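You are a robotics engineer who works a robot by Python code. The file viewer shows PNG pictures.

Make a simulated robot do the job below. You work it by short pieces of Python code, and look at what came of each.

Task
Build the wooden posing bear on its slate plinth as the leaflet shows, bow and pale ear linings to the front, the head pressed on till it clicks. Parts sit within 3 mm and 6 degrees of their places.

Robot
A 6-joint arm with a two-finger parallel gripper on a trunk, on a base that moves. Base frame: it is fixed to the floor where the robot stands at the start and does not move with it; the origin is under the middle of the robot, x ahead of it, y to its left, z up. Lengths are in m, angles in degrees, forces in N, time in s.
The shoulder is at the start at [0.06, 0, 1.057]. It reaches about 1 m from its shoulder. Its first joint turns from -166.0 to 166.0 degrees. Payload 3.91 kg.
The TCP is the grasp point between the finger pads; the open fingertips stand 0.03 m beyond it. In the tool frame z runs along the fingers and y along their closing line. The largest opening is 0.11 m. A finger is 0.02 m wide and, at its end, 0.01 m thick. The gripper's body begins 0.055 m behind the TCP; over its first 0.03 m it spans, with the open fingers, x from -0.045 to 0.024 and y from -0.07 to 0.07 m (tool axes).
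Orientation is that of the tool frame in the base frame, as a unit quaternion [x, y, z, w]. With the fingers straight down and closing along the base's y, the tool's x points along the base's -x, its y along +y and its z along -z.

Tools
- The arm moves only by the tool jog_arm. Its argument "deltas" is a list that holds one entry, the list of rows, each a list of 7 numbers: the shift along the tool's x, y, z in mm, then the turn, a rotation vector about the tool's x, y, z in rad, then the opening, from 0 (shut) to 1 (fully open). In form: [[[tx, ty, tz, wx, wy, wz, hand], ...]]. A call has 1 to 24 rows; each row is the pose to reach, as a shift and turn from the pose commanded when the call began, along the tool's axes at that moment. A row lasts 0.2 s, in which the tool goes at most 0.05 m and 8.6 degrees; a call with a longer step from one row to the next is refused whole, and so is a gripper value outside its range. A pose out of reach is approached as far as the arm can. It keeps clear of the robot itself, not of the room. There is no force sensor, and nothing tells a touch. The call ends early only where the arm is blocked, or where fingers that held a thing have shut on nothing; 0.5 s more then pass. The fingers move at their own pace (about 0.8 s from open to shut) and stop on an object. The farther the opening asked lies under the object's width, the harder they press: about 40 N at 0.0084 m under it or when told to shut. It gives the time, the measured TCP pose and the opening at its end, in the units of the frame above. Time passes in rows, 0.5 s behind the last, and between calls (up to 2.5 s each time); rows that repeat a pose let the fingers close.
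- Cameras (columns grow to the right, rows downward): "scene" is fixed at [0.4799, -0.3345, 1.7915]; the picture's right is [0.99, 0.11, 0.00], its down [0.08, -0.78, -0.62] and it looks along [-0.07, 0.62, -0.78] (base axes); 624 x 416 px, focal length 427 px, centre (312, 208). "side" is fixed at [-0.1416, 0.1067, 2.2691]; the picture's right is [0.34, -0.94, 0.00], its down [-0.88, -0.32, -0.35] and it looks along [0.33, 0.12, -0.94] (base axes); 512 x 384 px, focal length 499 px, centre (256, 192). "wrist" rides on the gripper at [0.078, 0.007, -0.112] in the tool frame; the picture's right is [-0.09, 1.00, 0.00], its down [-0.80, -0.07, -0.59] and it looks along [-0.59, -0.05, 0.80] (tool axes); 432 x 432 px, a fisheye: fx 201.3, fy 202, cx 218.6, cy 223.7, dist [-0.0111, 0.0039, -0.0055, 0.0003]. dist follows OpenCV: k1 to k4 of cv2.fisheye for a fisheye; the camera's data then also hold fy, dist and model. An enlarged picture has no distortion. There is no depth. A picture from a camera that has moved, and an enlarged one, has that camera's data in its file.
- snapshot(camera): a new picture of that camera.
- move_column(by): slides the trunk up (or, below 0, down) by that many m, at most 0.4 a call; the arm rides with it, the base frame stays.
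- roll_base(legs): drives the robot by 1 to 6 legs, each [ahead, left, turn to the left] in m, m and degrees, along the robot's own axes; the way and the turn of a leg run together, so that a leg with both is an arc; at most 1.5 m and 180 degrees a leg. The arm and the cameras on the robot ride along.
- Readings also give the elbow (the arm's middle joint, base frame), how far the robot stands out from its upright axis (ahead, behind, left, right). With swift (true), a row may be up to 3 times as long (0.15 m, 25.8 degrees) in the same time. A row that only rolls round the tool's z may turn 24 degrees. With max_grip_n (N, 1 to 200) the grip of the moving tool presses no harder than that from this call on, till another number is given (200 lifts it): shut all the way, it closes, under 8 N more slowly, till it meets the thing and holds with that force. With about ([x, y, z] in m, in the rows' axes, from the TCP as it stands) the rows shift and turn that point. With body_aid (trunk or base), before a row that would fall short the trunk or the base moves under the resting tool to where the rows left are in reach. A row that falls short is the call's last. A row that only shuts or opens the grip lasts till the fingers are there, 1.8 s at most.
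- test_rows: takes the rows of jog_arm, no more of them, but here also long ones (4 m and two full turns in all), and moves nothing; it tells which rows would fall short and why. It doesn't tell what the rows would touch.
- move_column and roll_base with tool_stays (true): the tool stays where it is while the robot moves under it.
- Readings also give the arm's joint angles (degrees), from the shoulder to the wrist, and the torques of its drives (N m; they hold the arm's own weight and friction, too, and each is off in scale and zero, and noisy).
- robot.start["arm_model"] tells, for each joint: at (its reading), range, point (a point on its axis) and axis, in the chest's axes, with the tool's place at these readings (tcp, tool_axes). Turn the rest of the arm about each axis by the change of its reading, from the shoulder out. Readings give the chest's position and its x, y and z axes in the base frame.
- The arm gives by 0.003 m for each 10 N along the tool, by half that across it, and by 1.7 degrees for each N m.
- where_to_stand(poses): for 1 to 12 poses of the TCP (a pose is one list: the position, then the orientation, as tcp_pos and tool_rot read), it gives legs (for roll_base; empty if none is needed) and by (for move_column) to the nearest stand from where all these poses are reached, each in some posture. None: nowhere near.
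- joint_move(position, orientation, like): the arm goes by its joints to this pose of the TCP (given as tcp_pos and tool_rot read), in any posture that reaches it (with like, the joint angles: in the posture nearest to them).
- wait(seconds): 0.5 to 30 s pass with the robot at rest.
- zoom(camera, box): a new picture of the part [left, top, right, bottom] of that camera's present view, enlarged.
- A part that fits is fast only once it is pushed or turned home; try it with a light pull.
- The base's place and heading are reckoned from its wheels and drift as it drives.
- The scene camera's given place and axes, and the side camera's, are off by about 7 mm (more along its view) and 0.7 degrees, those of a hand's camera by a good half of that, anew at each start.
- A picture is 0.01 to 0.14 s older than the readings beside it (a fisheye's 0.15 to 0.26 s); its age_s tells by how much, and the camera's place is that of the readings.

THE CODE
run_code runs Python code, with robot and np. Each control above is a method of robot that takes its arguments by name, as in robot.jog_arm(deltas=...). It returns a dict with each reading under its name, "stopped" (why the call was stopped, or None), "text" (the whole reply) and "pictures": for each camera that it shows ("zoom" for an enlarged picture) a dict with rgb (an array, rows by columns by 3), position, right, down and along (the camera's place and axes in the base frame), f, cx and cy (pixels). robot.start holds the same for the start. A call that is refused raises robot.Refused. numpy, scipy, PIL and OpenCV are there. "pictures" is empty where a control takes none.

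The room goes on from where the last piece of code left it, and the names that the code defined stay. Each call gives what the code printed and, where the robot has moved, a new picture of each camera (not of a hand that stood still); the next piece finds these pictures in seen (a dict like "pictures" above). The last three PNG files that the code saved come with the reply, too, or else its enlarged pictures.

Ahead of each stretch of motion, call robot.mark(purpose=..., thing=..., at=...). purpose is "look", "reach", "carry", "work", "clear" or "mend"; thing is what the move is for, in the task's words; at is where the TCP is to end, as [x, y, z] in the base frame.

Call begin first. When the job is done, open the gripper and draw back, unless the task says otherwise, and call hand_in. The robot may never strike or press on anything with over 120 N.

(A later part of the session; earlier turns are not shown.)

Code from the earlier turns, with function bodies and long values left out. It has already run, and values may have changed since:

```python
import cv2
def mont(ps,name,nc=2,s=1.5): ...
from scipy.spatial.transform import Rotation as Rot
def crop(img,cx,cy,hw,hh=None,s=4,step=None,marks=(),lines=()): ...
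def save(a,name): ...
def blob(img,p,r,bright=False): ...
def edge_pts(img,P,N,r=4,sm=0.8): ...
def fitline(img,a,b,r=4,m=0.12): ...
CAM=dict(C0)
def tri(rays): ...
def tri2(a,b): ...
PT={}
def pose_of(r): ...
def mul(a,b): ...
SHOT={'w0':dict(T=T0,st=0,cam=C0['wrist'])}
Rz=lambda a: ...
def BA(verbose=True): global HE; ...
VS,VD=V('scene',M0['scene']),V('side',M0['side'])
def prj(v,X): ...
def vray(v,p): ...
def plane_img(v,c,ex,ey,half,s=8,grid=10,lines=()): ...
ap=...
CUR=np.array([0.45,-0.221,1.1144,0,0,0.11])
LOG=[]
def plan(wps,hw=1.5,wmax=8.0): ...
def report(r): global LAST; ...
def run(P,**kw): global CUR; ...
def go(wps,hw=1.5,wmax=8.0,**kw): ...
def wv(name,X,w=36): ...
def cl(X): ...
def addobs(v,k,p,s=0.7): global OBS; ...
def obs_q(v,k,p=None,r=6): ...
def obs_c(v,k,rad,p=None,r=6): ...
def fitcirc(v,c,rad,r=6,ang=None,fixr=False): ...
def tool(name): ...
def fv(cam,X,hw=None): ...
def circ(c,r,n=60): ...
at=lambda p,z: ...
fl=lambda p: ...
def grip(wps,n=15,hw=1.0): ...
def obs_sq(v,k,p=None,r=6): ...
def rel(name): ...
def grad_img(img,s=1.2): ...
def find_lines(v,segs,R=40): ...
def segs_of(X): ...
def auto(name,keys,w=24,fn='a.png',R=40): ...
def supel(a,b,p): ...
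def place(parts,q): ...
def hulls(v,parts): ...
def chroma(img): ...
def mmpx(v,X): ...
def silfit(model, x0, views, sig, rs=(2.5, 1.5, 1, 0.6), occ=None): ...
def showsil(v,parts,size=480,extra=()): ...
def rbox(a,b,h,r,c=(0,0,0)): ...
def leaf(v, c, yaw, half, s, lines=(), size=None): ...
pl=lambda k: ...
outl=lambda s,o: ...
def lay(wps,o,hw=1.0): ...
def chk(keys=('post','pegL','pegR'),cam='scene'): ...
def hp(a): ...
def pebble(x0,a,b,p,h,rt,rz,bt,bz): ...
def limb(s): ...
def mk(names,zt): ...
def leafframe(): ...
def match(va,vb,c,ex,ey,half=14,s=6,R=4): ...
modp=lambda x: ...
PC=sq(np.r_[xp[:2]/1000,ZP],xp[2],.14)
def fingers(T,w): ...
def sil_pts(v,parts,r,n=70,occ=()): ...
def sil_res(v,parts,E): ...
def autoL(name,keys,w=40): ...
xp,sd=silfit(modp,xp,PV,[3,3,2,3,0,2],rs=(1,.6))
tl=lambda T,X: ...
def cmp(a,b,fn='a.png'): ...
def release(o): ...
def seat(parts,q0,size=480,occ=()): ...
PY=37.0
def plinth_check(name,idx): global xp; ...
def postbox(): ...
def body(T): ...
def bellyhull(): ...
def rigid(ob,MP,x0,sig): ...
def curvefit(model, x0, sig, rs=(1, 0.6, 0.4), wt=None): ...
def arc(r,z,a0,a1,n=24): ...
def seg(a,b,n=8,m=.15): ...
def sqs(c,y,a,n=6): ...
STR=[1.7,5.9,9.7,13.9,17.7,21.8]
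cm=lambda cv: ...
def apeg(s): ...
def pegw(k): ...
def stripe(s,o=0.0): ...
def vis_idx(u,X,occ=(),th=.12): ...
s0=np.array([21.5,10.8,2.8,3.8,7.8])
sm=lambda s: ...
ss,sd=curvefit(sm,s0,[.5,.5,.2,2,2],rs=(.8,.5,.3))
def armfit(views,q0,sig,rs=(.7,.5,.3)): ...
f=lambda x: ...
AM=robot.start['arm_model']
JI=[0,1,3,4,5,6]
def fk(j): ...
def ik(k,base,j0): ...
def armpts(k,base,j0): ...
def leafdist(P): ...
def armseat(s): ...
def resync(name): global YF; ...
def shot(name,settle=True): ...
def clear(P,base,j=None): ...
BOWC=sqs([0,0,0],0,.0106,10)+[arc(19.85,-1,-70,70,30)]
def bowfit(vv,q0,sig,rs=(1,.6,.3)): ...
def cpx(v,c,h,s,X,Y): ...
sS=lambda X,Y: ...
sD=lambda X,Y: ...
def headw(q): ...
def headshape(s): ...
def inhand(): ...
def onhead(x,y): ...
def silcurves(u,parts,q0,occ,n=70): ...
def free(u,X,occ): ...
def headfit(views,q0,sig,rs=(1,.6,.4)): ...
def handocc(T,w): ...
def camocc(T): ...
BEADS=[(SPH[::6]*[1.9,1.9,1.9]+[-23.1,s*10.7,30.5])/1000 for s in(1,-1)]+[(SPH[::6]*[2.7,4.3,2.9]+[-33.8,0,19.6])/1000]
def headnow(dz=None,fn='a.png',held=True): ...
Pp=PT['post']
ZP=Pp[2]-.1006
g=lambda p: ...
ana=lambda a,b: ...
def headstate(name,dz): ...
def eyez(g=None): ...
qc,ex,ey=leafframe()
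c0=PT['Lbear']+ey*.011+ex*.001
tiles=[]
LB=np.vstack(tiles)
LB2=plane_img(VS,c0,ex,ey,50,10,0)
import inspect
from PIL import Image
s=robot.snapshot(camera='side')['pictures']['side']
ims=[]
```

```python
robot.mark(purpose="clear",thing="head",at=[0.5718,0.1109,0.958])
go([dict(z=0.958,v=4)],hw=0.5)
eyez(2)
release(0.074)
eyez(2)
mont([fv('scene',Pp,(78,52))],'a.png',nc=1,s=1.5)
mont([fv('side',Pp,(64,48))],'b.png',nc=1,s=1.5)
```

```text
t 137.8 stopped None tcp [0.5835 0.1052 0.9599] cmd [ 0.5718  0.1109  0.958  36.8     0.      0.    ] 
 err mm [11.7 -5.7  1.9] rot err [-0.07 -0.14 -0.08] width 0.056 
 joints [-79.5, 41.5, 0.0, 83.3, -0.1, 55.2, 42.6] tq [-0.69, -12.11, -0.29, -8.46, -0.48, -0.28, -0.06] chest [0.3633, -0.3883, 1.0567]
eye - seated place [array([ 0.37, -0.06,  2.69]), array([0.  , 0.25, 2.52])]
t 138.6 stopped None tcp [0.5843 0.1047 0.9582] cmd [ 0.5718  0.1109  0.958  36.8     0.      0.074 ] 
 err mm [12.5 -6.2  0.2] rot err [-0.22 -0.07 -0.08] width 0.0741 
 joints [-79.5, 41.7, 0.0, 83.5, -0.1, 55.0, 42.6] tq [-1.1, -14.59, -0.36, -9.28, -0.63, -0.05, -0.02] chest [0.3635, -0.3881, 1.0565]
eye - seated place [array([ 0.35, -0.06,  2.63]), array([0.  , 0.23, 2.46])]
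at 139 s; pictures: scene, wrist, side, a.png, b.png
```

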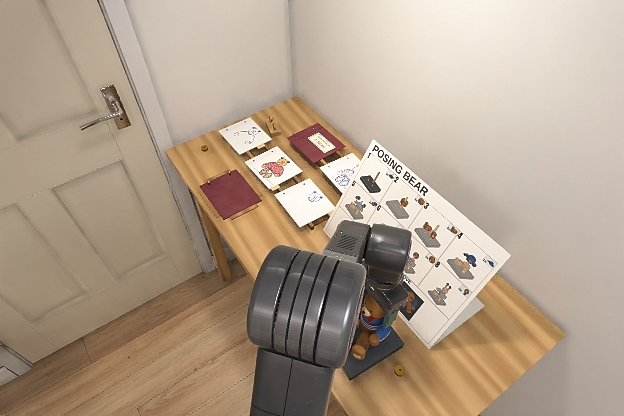

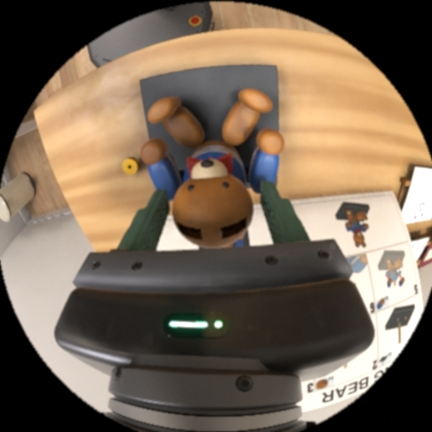

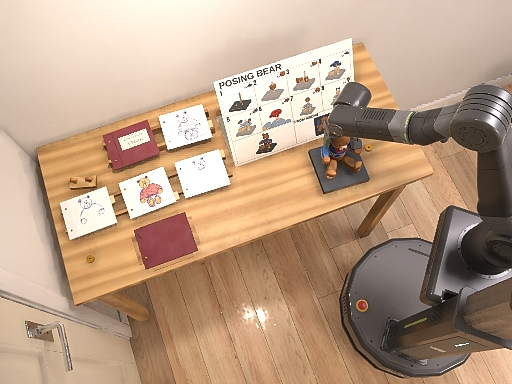

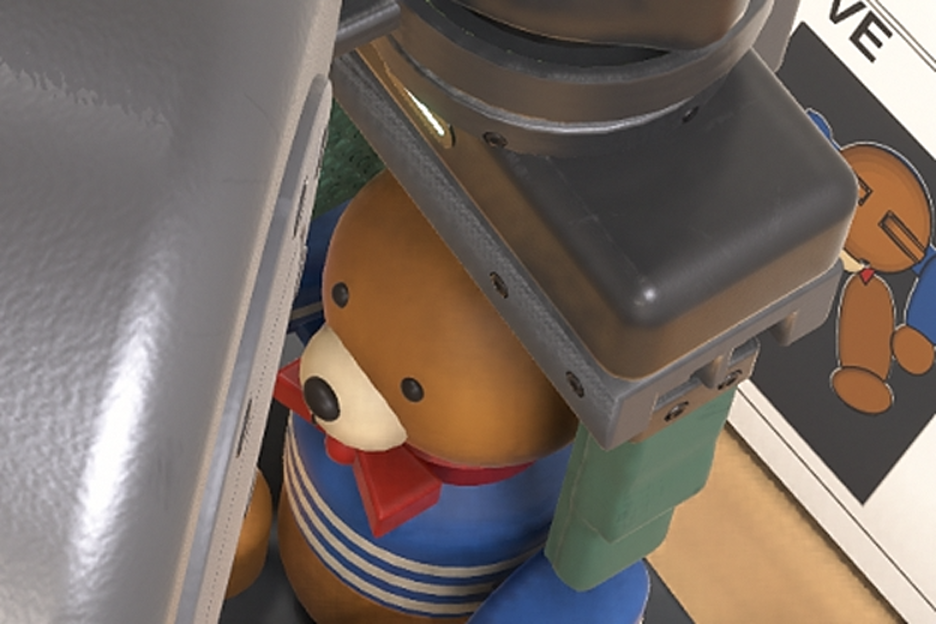

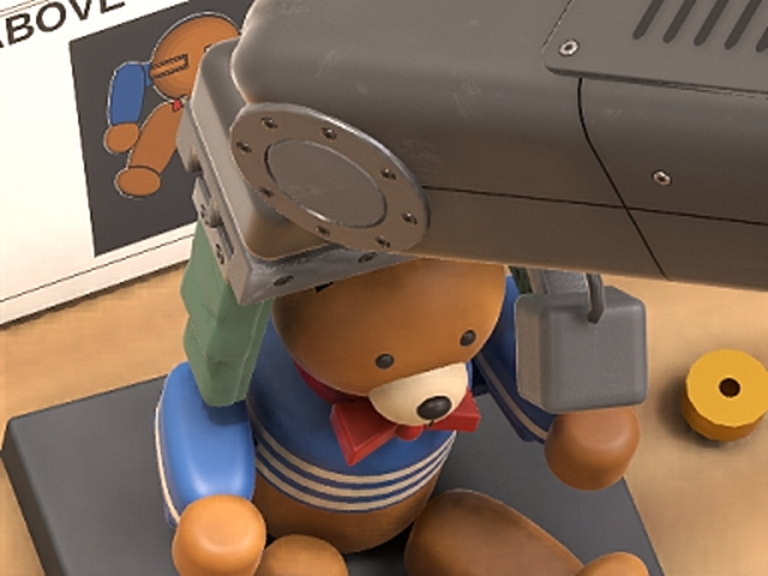

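```python
for c,r in LOG[-22:]:
    p=np.array(r['tcp_pos']) if 'tcp_pos' in r else pose_of(r)[0]
    print(r['clock'],'cmd z %.4f'%c[2],'tcp z %.4f'%p[2],'err',((p-c[:3])*1000).round(1),r['width'],r['joint torques'],r['stopped'])
```

```text
84.1 cmd z 0.9292 tcp z 0.9299 err [-0.8  2.6  0.7] 0.0207 [-1.09, -14.41, -0.63, -9.4, -0.48, 0.18, -0.04] None
84.9 cmd z 0.9292 tcp z 0.9297 err [-1.   2.7  0.5] 0.0289 [-0.98, -14.83, -0.43, -9.14, -0.65, 0.11, 0.03] None
88.8 cmd z 0.9650 tcp z 0.9638 err [-0.4  2.1 -1.2] 0.0554 [-0.54, -19.85, -0.25, -12.01, -0.59, 0.25, -0.02] None
99.7 cmd z 0.9650 tcp z 0.9655 err [18.8  1.2  0.5] 0.0554 [-0.82, -14.04, -0.38, -10.05, -0.44, 0.22, 0.0] None
102.2 cmd z 0.8875 tcp z 0.8880 err [12.6 -7.1  0.5] 0.0554 [-0.89, -21.53, -0.39, -11.85, -0.5, 0.05, -0.02] None
106.0 cmd z 0.8516 tcp z 0.8514 err [12.3 -7.2 -0.2] 0.0387 [-1.13, -20.93, -0.51, -12.29, -0.5, 0.15, 0.03] None
110.5 cmd z 0.9849 tcp z 0.9849 err [11.9 -6.2  0. ] 0.0387 [-0.75, -15.16, -0.3, -10.47, -0.48, 0.32, -0.04] None
113.6 cmd z 0.9503 tcp z 0.9495 err [11.6 -7.7 -0.8] 0.0387 [-0.62, -15.27, -0.35, -9.91, -0.64, 0.4, -0.01] None
114.4 cmd z 0.9503 tcp z 0.9499 err [11.9 -7.8 -0.4] 0.048 [-1.06, -15.64, -0.5, -10.18, -0.55, 0.46, -0.04] None
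118.5 cmd z 0.9076 tcp z 0.9063 err [13.  -6.4 -1.3] 0.0752 [-0.69, -20.9, -0.29, -12.88, -0.71, 0.19, -0.04] None
121.6 cmd z 0.8603 tcp z 0.8587 err [13.5 -7.  -1.6] 0.0562 [-0.56, -21.35, -0.49, -12.26, -0.86, 0.15, 0.0] None
125.5 cmd z 0.9910 tcp z 0.9893 err [10.6 -6.6 -1.7] 0.0562 [-1.03, -14.03, -0.41, -10.07, -0.74, -0.05, 0.02] None
128.1 cmd z 0.9649 tcp z 0.9686 err [11.  -5.8  3.7] 0.0562 [-1.25, -10.28, -0.36, -7.02, -0.24, -0.36, -0.05] None
129.3 cmd z 0.9579 tcp z 0.9660 err [10.8 -7.4  8.1] 0.0562 [-1.89, -7.36, -0.18, -5.51, 0.18, -1.46, 0.03] None
130.4 cmd z 0.9529 tcp z 0.9642 err [11.2 -6.6 11.3] 0.0562 [-1.03, -5.39, -0.39, -2.11, 0.55, -1.04, -0.08] None
131.8 cmd z 0.9682 tcp z 0.9665 err [10.9 -6.3 -1.7] 0.056 [-0.61, -17.43, -0.36, -12.69, -1.07, 0.02, -0.05] None
132.3 cmd z 0.9682 tcp z 0.9668 err [10.9 -6.3 -1.4] 0.056 [-0.72, -17.31, -0.28, -13.23, -1.09, 0.03, -0.03] None
133.1 cmd z 0.9722 tcp z 0.9713 err [11.3 -5.7 -0.9] 0.056 [-0.4, -14.83, -0.44, -11.6, -0.82, 0.09, -0.03] None
136.1 cmd z 0.9460 tcp z 0.9599 err [11.5 -5.8 13.9] 0.056 [-2.09, -2.06, -0.26, 1.06, 1.22, -1.01, -0.02] None
137.2 cmd z 0.9612 tcp z 0.9599 err [11.7 -5.7 -1.3] 0.056 [-0.75, -16.41, -0.25, -11.07, -0.71, -0.18, -0.04] None
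137.8 cmd z 0.9580 tcp z 0.9599 err [11.7 -5.7  1.9] 0.056 [-0.69, -12.11, -0.29, -8.46, -0.48, -0.28, -0.06] None
138.6 cmd z 0.9580 tcp z 0.9582 err [12.5 -6.2  0.2] 0.0741 [-1.1, -14.59, -0.36, -9.28, -0.63, -0.05, -0.02] None
at 139 s; pictures: none, as the robot has not moved
```

```python
c=Pp+Rz(PY)@[-.02,0,-.015]
vs=fv('scene',c,(54,36)); vd=fv('side',c,(44,33))
shot('w24'); auto('w24',['sp1'],fn=None); autoL('w24',['Lbear','L5','Lhead']); BA(False); T=rel('w24'); Pp=PT['post']
vw=wv('w24',c,90)
print(vs['rgb'].shape,vd['rgb'].shape)
save(crop(vs['rgb'],312,208,208,s=2.5),'a.png'); save(crop(vd['rgb'],256,192,192,s=2.5),'b.png'); save(crop(LB,530,330,130,s=4),'c.png')
print(BOWC if len(str(BOWC))<600 else len(BOWC)); print(STR if len(str(STR))<600 else len(STR)); print(s0,sm if not callable(sm) else '',ss)
```

```text
sp1 [0.0038 0.6892 0.    ] 0.002767959711697618
Lbear 0.97 [ 0.16 -0.59 -0.46]
L5 0.95 [ 0.19 -0.61 -0.45]
Lhead 0.98 [ 0.18 -0.62 -0.47]
w24 tool [0.572  0.1102 0.9577] minus cmd [ 0.151  -0.6654 -0.282 ] rot [-0.1908 -0.0021  0.0779]
(416, 624, 3) (384, 512, 3)
5
[1.7, 5.9, 9.7, 13.9, 17.7, 21.8]
[21.5 10.8  2.8  3.8  7.8]  [22.0555 10.8894  2.7892  4.3525  8.5712]
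at 139 s; pictures: scene, wrist, side, a.png, b.png, c.png
```

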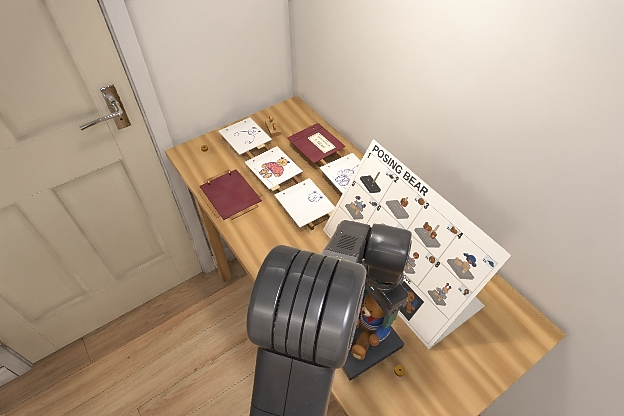

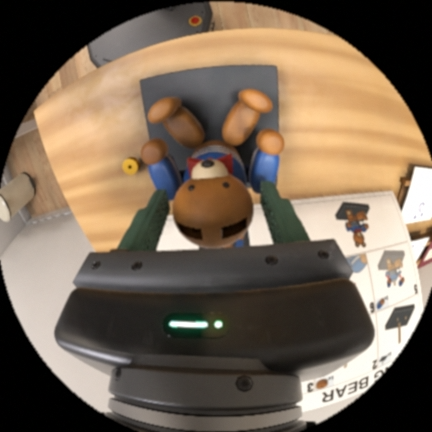

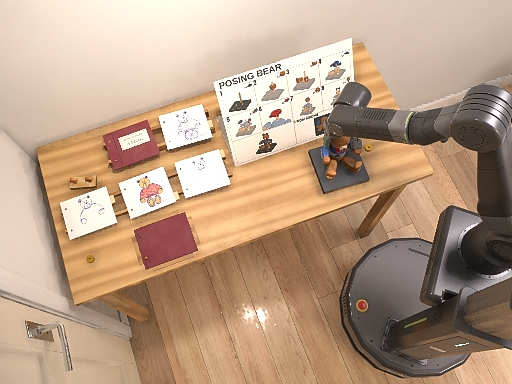

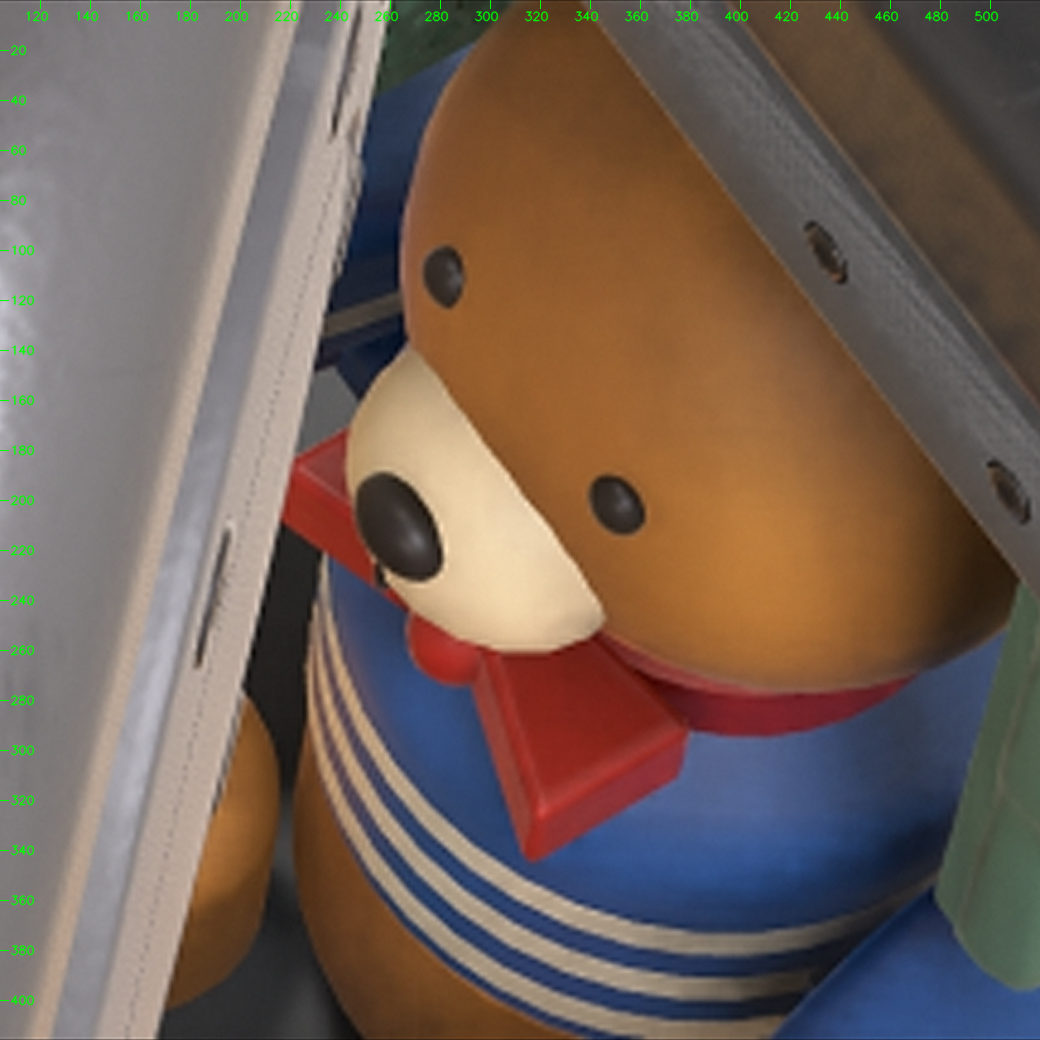

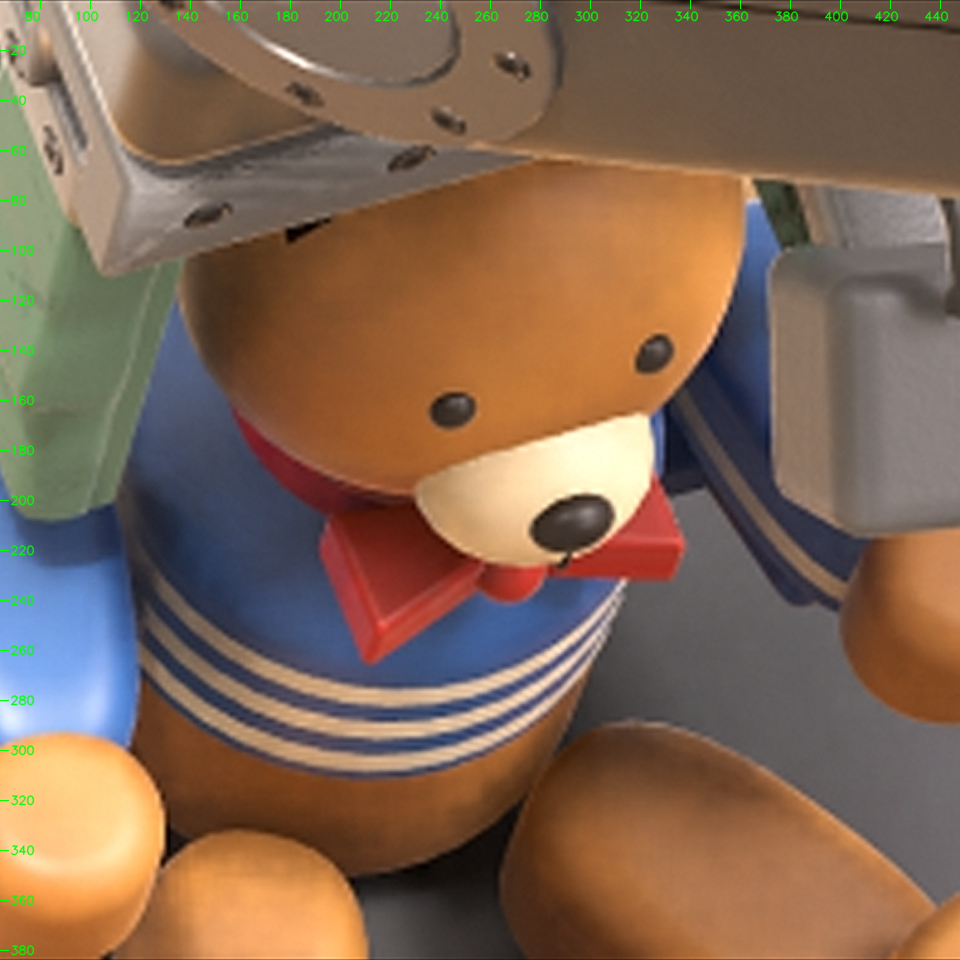

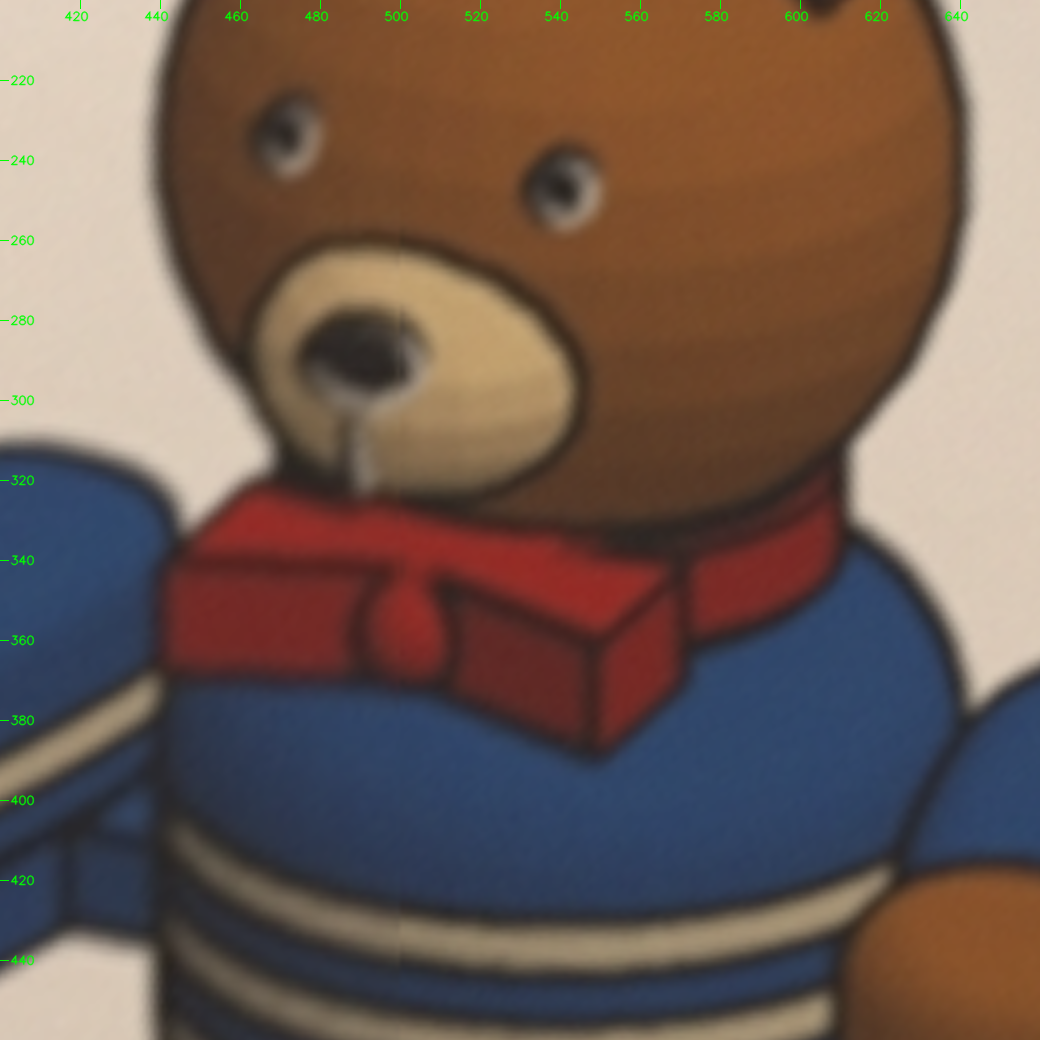

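```python
pts={'eL':((281.3,110.3),(245,163.8),(471.3,233.8)),'eR':((350.8,201.8),(325.6,141.5),(540.5,247)),'nose':((263.5,210.7),(292.8,208.8),(491,289)),'btL':((222,186),(215,251.5),(441.5,339)),'btR':((319.5,322.5),(337.5,217),(548.5,361)),'bbR':((317.5,345),(332.5,232),(548.5,389.5))}
def lproj(X): return np.array([541.2+X[0]*1.509-X[1]*3.242, 574.3-X[0]*1.364-X[1]*0.633-X[2]*3.235])
for k,(a,b,l) in pts.items():
    X=tri([vray(vs,np.array(a)),vray(vd,np.array(b))]); X=X[0] if isinstance(X,tuple) else X
    Xl=(X-at(Pp,ZP))@Rz(PY)*1000
    print(k,Xl.round(2),'reproj',(prj(vs,X)[0]-a).round(1),'real - leaflet (mm right, mm up)',((lproj(Xl)-l)/[3.577,-3.235]).round(2))
save(crop(vw['rgb'],216,216,216,s=2.5),'a.png')
```

```text
eL [-22.8   10.79 114.15] reproj [ 0.2 -0.2] real - leaflet (mm right, mm up) [0.14 1.39]
eR [-22.63 -10.66 114.02] reproj [-0.3  0.2] real - leaflet (mm right, mm up) [0.31 1.21]
nose [-33.26   0.06 102.88] reproj [-0.  0.] real - leaflet (mm right, mm up) [-0.05  0.68]
btL [-29.59  16.03  80.94] reproj [-1.1  0.9] real - leaflet (mm right, mm up) [ 0.87 -1.14]
btR [-30.36 -16.58  82.74] reproj [-0.6  0.6] real - leaflet (mm right, mm up) [0.18 0.77]
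bbR [-30.1  -16.98  73.37] reproj [-1.   0.9] real - leaflet (mm right, mm up) [0.65 0.23]
at 139 s; pictures: a.png
```

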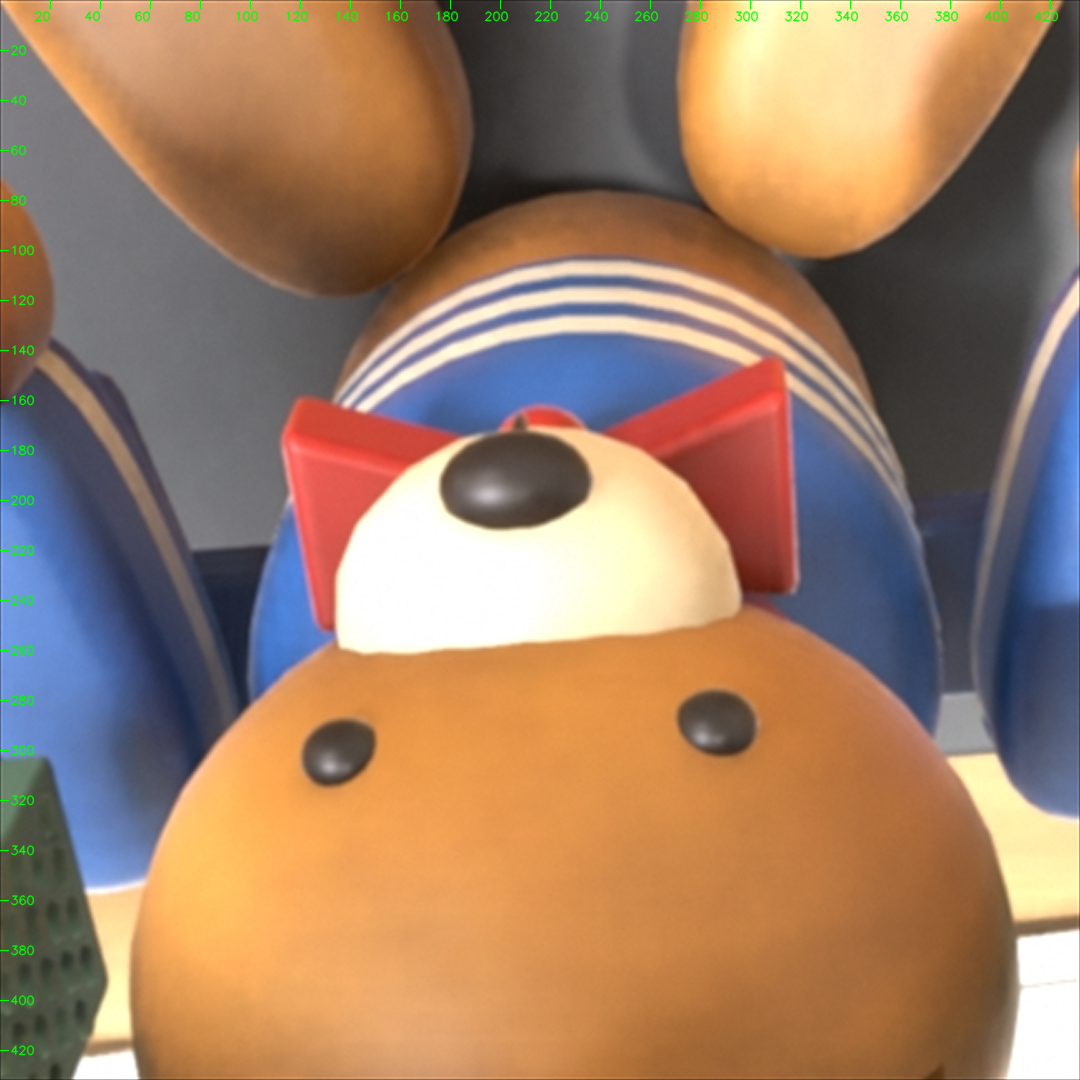

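```python
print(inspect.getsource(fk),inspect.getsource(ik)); print(AM)
def jac(j):
    j=np.array(j,float); T,_=fk(j); J=[]
    for i in JI:
        k=j.copy(); k[i]+=.01; T2,_=fk(k); J.append(np.r_[(T2[0]-T[0]),Rot.from_matrix(T2[1]@T[1].T).as_rotvec()]/np.radians(.01))
    return np.array(J)
J=jac(LOG[-1][1]['joint angles']); print(J.round(3))
t0=np.array(LOG[-1][1]['joint torques'])[JI]
for c,r in LOG[-11:]:
    w=np.linalg.solve(jac(r['joint angles']),np.array(r['joint torques'])[JI]-t0); print(r['clock'],c[2].round(4),w.round(1))
```

```text
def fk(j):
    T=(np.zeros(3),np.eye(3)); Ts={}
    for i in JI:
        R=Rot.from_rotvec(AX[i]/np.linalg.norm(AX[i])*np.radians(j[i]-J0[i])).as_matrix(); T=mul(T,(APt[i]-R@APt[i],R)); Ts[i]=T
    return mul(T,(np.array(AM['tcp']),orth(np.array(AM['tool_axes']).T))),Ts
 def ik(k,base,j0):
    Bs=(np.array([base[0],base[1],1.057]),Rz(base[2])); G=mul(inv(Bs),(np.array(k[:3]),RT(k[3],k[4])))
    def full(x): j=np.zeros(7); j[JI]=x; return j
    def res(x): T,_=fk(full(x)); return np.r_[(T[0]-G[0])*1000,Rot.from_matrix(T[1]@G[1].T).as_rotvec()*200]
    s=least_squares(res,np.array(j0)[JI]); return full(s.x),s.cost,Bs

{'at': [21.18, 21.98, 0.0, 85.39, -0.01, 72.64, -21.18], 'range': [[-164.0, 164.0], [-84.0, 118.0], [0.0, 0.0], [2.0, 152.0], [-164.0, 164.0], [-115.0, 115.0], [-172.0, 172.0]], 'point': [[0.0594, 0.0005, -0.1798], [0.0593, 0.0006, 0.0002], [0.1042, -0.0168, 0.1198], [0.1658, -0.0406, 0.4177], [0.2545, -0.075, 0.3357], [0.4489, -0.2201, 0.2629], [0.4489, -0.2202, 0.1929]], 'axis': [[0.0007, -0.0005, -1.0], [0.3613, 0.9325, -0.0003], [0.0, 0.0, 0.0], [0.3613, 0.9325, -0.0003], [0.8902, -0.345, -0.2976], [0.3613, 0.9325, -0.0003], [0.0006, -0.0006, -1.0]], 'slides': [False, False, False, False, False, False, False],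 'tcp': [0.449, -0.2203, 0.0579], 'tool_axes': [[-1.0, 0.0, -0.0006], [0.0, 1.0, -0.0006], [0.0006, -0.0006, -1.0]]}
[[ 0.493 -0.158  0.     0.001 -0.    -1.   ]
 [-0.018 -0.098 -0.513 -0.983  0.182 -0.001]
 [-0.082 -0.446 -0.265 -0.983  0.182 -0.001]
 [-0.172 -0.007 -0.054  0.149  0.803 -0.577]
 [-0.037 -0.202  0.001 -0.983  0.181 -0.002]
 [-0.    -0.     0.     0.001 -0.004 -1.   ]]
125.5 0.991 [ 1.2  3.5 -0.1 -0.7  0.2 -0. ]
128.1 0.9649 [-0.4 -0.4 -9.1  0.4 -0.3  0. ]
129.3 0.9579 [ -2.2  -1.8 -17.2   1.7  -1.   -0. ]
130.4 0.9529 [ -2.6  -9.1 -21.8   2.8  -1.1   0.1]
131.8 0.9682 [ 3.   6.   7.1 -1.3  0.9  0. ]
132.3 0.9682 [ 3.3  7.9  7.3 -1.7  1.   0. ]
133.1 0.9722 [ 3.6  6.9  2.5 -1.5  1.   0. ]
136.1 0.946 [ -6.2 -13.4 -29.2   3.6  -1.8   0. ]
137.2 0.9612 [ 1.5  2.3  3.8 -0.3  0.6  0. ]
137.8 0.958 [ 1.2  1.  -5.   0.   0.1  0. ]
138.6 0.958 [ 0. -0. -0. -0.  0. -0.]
at 139 s; pictures: none, as the robot has not moved
```

```python
robot.mark(purpose="work",thing="head",at=[0.5725,0.1111,0.988])
P=plan([dict(p=[0.5725,0.1111,1.016],v=25)],hw=1.0); k=P[-1].copy(); k[5]=0
run(np.vstack([P,k]))
eyez(2)
c=Pp+Rz(PY)@[-.02,0,-.015]; pc_=PC[2]
A0=dict(s=fv('scene',c,(54,36)),d=fv('side',c,(44,33)),p=fv('scene',pc_,(54,36)))
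mont([fv('scene',Pp+[0,0,.02],(78,52))],'a.png',nc=1,s=1.5)
mont([fv('side',Pp+[0,0,.02],(64,48))],'b.png',nc=1,s=1.5)
mont([inhand()],'c.png',nc=1,s=1.5)
```

```text
t 141.6 stopped None tcp [0.5842 0.1035 1.0165] cmd [ 0.5725  0.1111  1.016  36.8     0.      0.    ] 
 err mm [11.7 -7.6  0.5] rot err [-0.22 -0.07 -0.08] width 0.0 
 joints [-79.4, 36.8, 0.0, 80.5, -0.1, 62.9, 42.5] tq [-0.9, -13.71, -0.11, -10.59, -0.66, 0.04, 0.01] chest [0.3635, -0.3882, 1.0566]
eye - seated place [array([ 0.32, -0.06,  2.72]), array([0.  , 0.23, 2.38])]
at 142 s; pictures: scene, wrist, side, a.png, b.png, c.png
```

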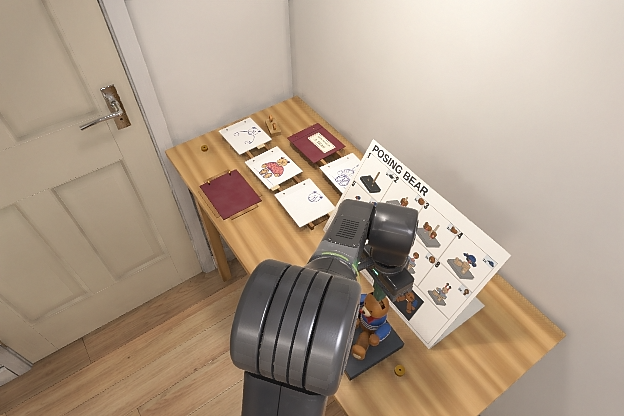

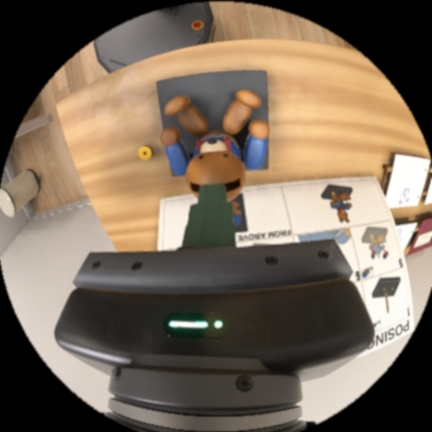

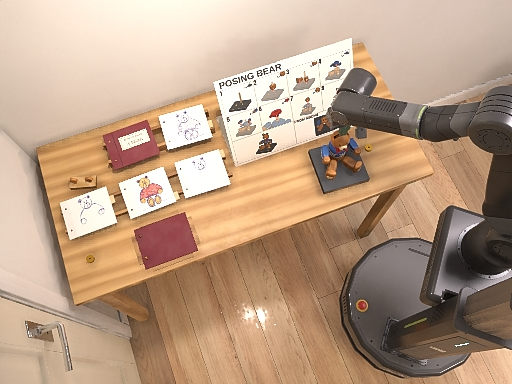

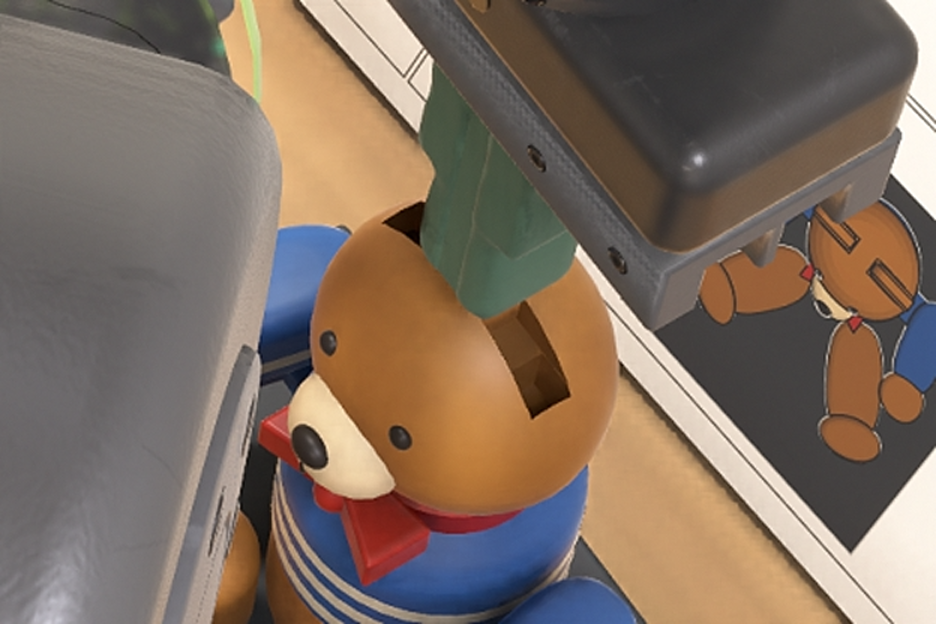

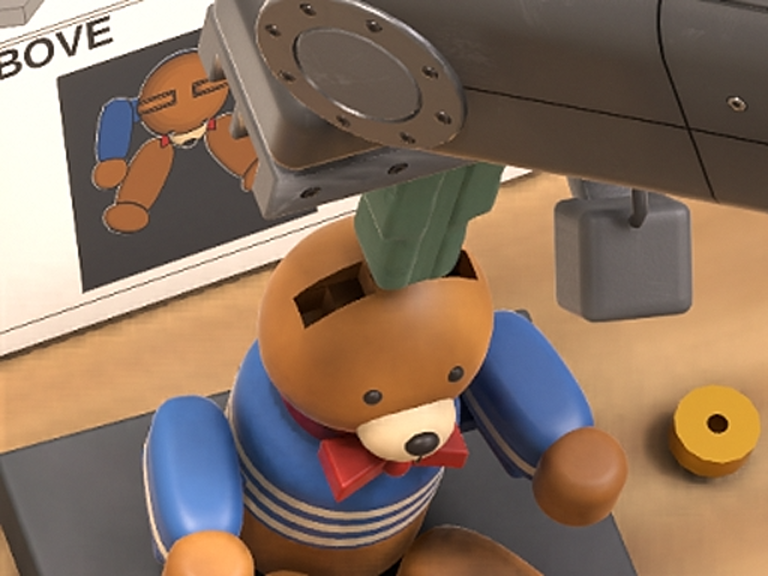

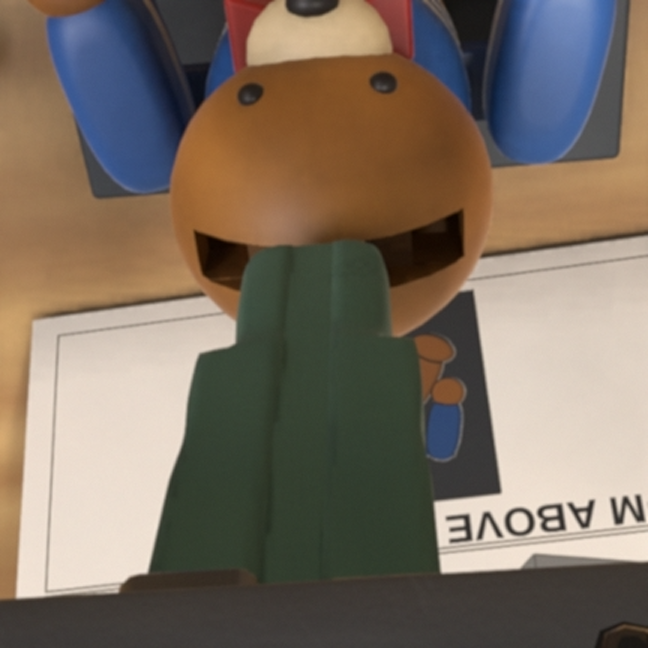

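```python
t0=np.array(LAST['joint torques'])[JI]
def force(): w=np.linalg.solve(jac(LAST['joint angles']),np.array(LAST['joint torques'])[JI]-t0); print('wrench',w.round(1))
go([dict(p=[0.5725,0.1121,1.006],v=7),dict(z=0.986,v=4)],hw=0.7); force()
eyez(2)
A1_=dict(s=fv('scene',c,(54,36)),d=fv('side',c,(44,33)),p=fv('scene',pc_,(54,36)))
def shift(a,b,X,h=22):
    p=prj(a,X)[0].astype(int); g=lambda v:v['rgb'][max(0,p[1]-h):p[1]+h,max(0,p[0]-h):p[0]+h].astype(np.float32)@np.float32([.7,.3,-.2])
    Wm=np.eye(2,3,dtype=np.float32); cc,Wm=cv2.findTransformECC(g(a),g(b),Wm,cv2.MOTION_TRANSLATION); up=prj(a,X+[0,0,.001])[0]-prj(a,X)[0]; d=Wm[:,2]
    return round(float(d@up/(up@up)),2),round(float((d[0]*up[1]-d[1]*up[0])/np.linalg.norm(up)*mmpx(a,X)),2)
bl=lambda x:at(Pp,ZP)+Rz(PY)@np.array(x)/1000
def shifts(A,B):
    for n,X in(('nose',bl([-33,0,103])),('bow',bl([-30,-16.7,78])),('stripes',bl([-18,-18,50]))): print(n,shift(A['s'],B['s'],X),shift(A['d'],B['d'],X if n=='nose' else bl(((X-at(Pp,ZP))@Rz(PY))*[1000,-1000,1000])))
    print('plinth',shift(A['p'],B['p'],pc_))
shifts(A0,A1_)
mont([A0['s'],A1_['s']],'a.png',nc=2,s=1.4)
```

```text
t 143.4 stopped None tcp [0.5838 0.1058 1.0042] cmd [ 0.5725  0.1121  0.986  36.8     0.      0.    ] 
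 err mm [11.3 -6.3 18.2] rot err [-0.04 -0.25 -0.18] width 0.0 
 joints [-79.5, 38.2, 0.0, 80.7, -0.2, 61.2, 42.6] tq [0.27, 1.57, -0.47, 4.53, 0.92, -1.4, -0.08] chest [0.3625, -0.3898, 1.0566]
wrench [ -4.8 -23.2 -39.2   5.9  -2.8   0.1]
eye - seated place [array([ 0.07, -0.01,  1.89]), array([0.  , 0.12, 1.21])]
nose (-0.89, 0.13) (-0.96, -0.08)
bow (0.01, 0.0) (0.03, 0.01)
stripes (0.0, -0.02) (-0.0, 0.01)
plinth (-1.97, -0.13)
at 143 s; pictures: scene, wrist, side, a.png
```

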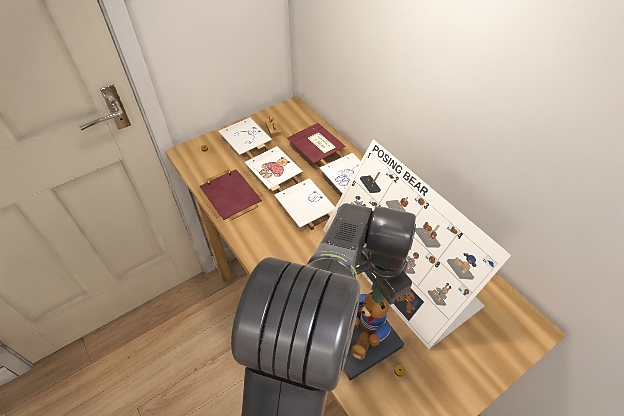

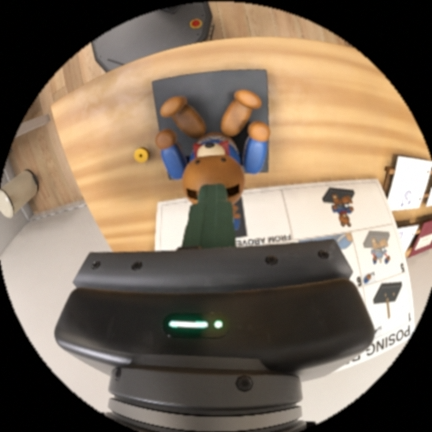

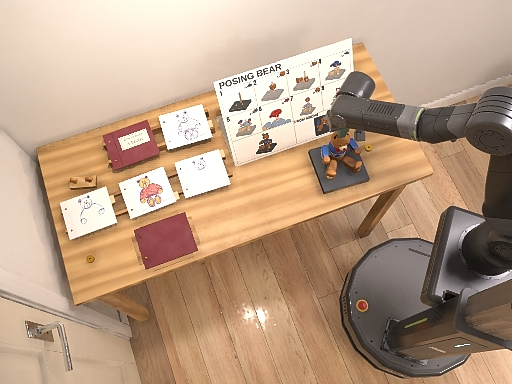

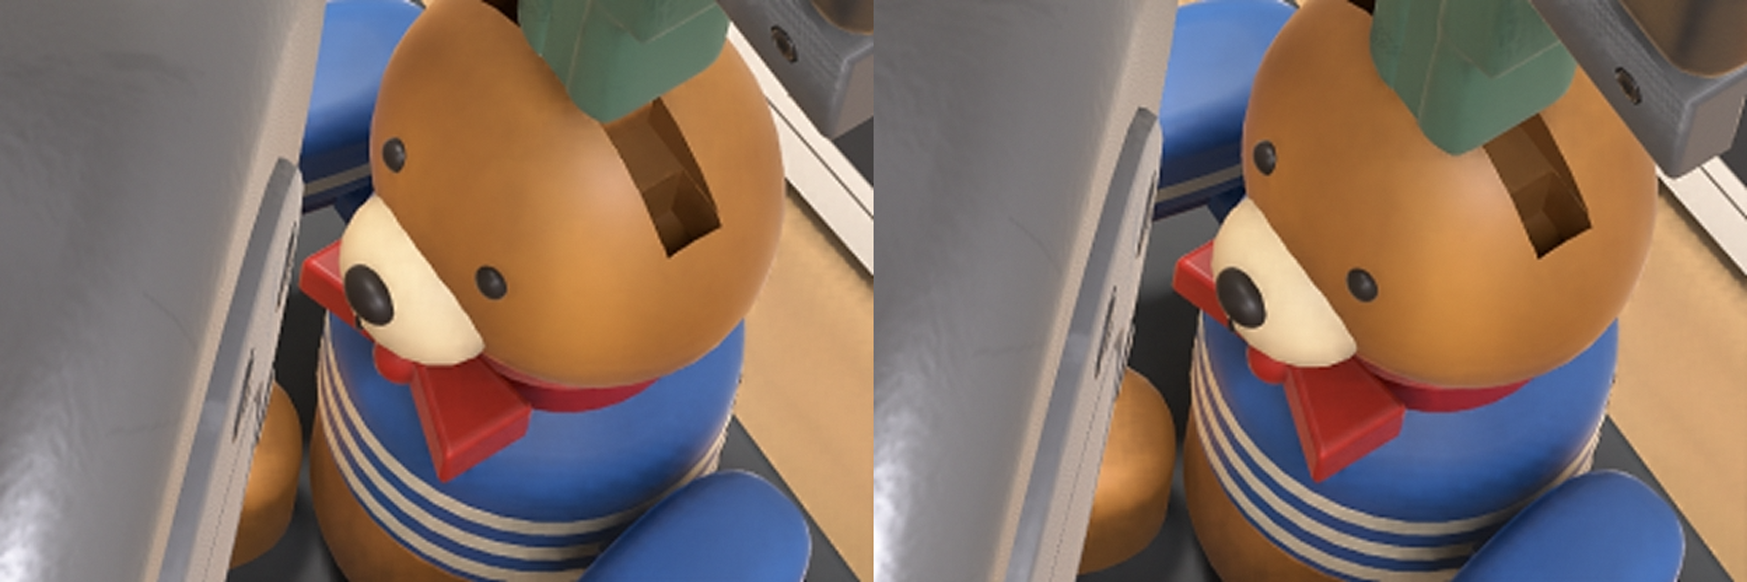

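```python
robot.mark(purpose="clear",thing="head",at=[0.5725,0.1121,1.04])
go([dict(z=1.012,v=15),dict(z=1.04,o=0.032,v=30)],hw=1.0)
eyez(2)
A2_=dict(s=fv('scene',c,(54,36)),d=fv('side',c,(44,33)),p=fv('scene',pc_,(54,36)))
try: shifts(A0,A2_)
except Exception as e: print(e)
shot('w25'); auto('w25',['sp1'],fn=None); autoL('w25',['Lbear','L5','Lhead','L8']); BA(False); T=rel('w25'); Pp=PT['post']
H25=wv('w25',Pp+[0,0,.015],70)
E1=tri2(*ap['ear1']); E2=tri2(*ap['ear2']); print(E1,E2)
mont([H25],'a.png',nc=1,s=2)
```

```text
t 145.0 stopped None tcp [0.5834 0.1041 1.0394] cmd [ 0.5725  0.1121  1.04   36.8     0.      0.032 ] 
 err mm [10.9 -8.  -0.6] rot err [-0.14  0.07 -0.18] width 0.0319 
 joints [-79.4, 34.9, 0.0, 79.1, 0.1, 65.9, 42.4] tq [-0.85, -13.27, -0.46, -11.04, -0.69, -0.02, -0.03] chest [0.3618, -0.3873, 1.0572]
eye - seated place [array([ 0.13, -0.02,  2.21]), array([0.  , 0.14, 1.57])]
nose (-0.61, 0.1) (-0.62, -0.1)
bow (0.02, 0.0) (0.01, -0.0)
stripes (0.0, -0.02) (-0.0, -0.0)
plinth (-0.02, 0.0)
sp1 [0.6624 2.0418 0.    ] 0.0027555772892237196
Lbear 0.97 [-0.79 -1.15 -2.33]
L5 0.95 [-0.87 -0.68 -1.89]
Lhead 0.98 [-0.72 -1.1  -2.17]
L8 -0.03 [1.88 0.81 3.36]
  dropped
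w25 tool [0.5719 0.1102 1.0393] minus cmd [-0.5617 -1.9394 -0.6539] rot [-0.1109  0.2073  0.1228]
(array([0.2282, 0.7948, 0.8477]), [np.float64(0.25251924027627887), np.float64(0.25251924027624567)]) (array([0.2085, 0.8362, 0.8488]), [np.float64(0.014746348754142121), np.float64(0.014746348754288744)])
at 145 s; pictures: scene, wrist, side, a.png
```

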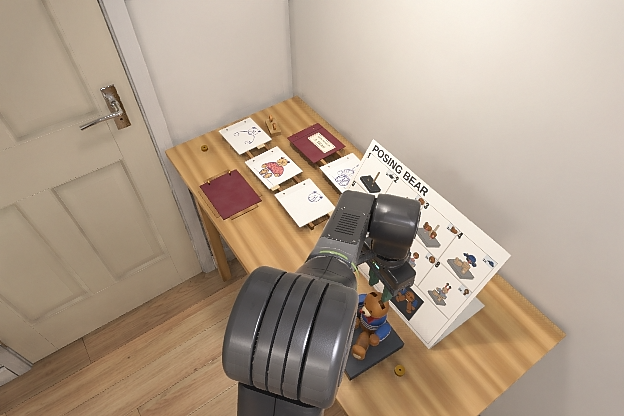

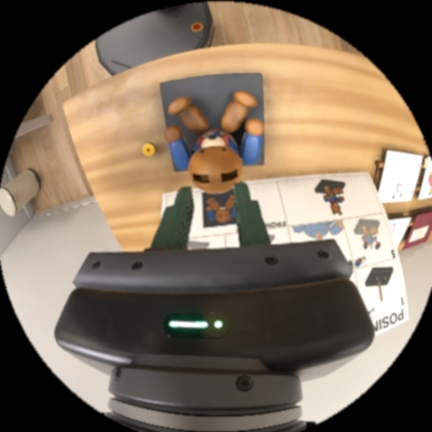

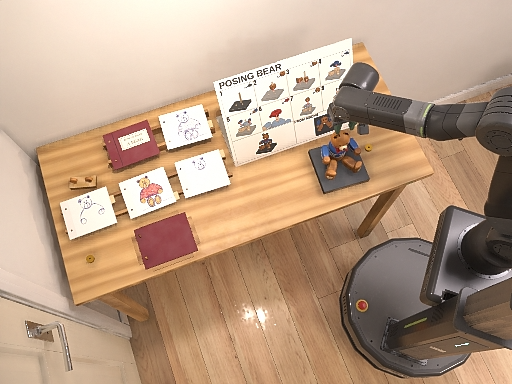

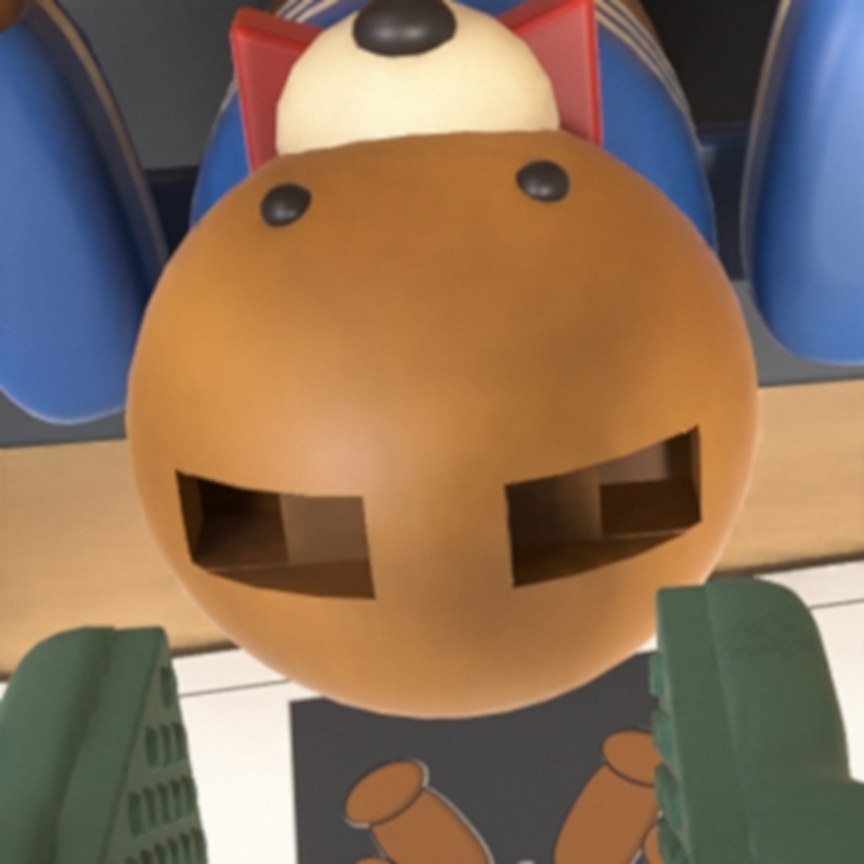

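```python
robot.mark(purpose="work",thing="head",at=[0.5725,0.1114,0.966])
grip([dict(p=[0.5725,0.1114,1.015],o=0.074,v=9),dict(z=0.9645,v=18)],n=20)
t0=np.array(LAST['joint torques'])[JI]
def AB(): return dict(s=fv('scene',c,(54,36)),d=fv('side',c,(44,33)),p=fv('scene',pc_,(54,36)))
def sh(A,B):
    for n,X in(('nose',bl([-33,0,103])),('bow',bl([-30,-16.7,78]))): print(n,shift(A['s'],B['s'],X),shift(A['d'],B['d'],X if n=='nose' else bl([-30,16.7,78])))
A3_=AB(); sh(A2_,A3_)
go([dict(z=0.9665,v=1)],hw=0.5); force()
A4_=AB(); sh(A2_,A4_)
```

```text
t 148.4 stopped None tcp [0.5845 0.1042 0.9644] cmd [ 0.5725  0.1114  0.9645 36.8     0.      0.    ] 
 err mm [12.  -7.2 -0.1] rot err [-0.07 -0.51 -0.08] width 0.057 
 joints [-79.6, 41.0, 0.0, 83.3, -0.5, 55.6, 42.8] tq [-0.85, -14.09, -0.39, -9.92, -0.46, 0.02, 0.0] chest [0.3618, -0.3874, 1.0573]
nose (0.15, 0.05) (-0.08, 0.09)
bow (0.1, 0.05) (-0.0, 0.05)
t 149.1 stopped None tcp [0.5849 0.1043 0.9644] cmd [ 0.5725  0.1114  0.9665 36.8     0.      0.    ] 
 err mm [12.4 -7.1 -2.1] rot err [-0.29  0.15  0.03] width 0.0562 
 joints [-79.3, 41.1, 0.0, 83.0, 0.2, 56.1, 42.2] tq [0.52, -15.41, -0.33, -11.69, -1.1, -0.01, -0.03] chest [0.3616, -0.3869, 1.0572]
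wrench [ 3.8  2.9  3.3 -0.6  0.4  0. ]
nose (0.57, -0.11) (0.57, 0.12)
bow (0.1, 0.05) (-0.0, 0.05)
at 149 s; pictures: scene, wrist, side, 669_zoom.png, 670_zoom.png, 671_zoom.png
```

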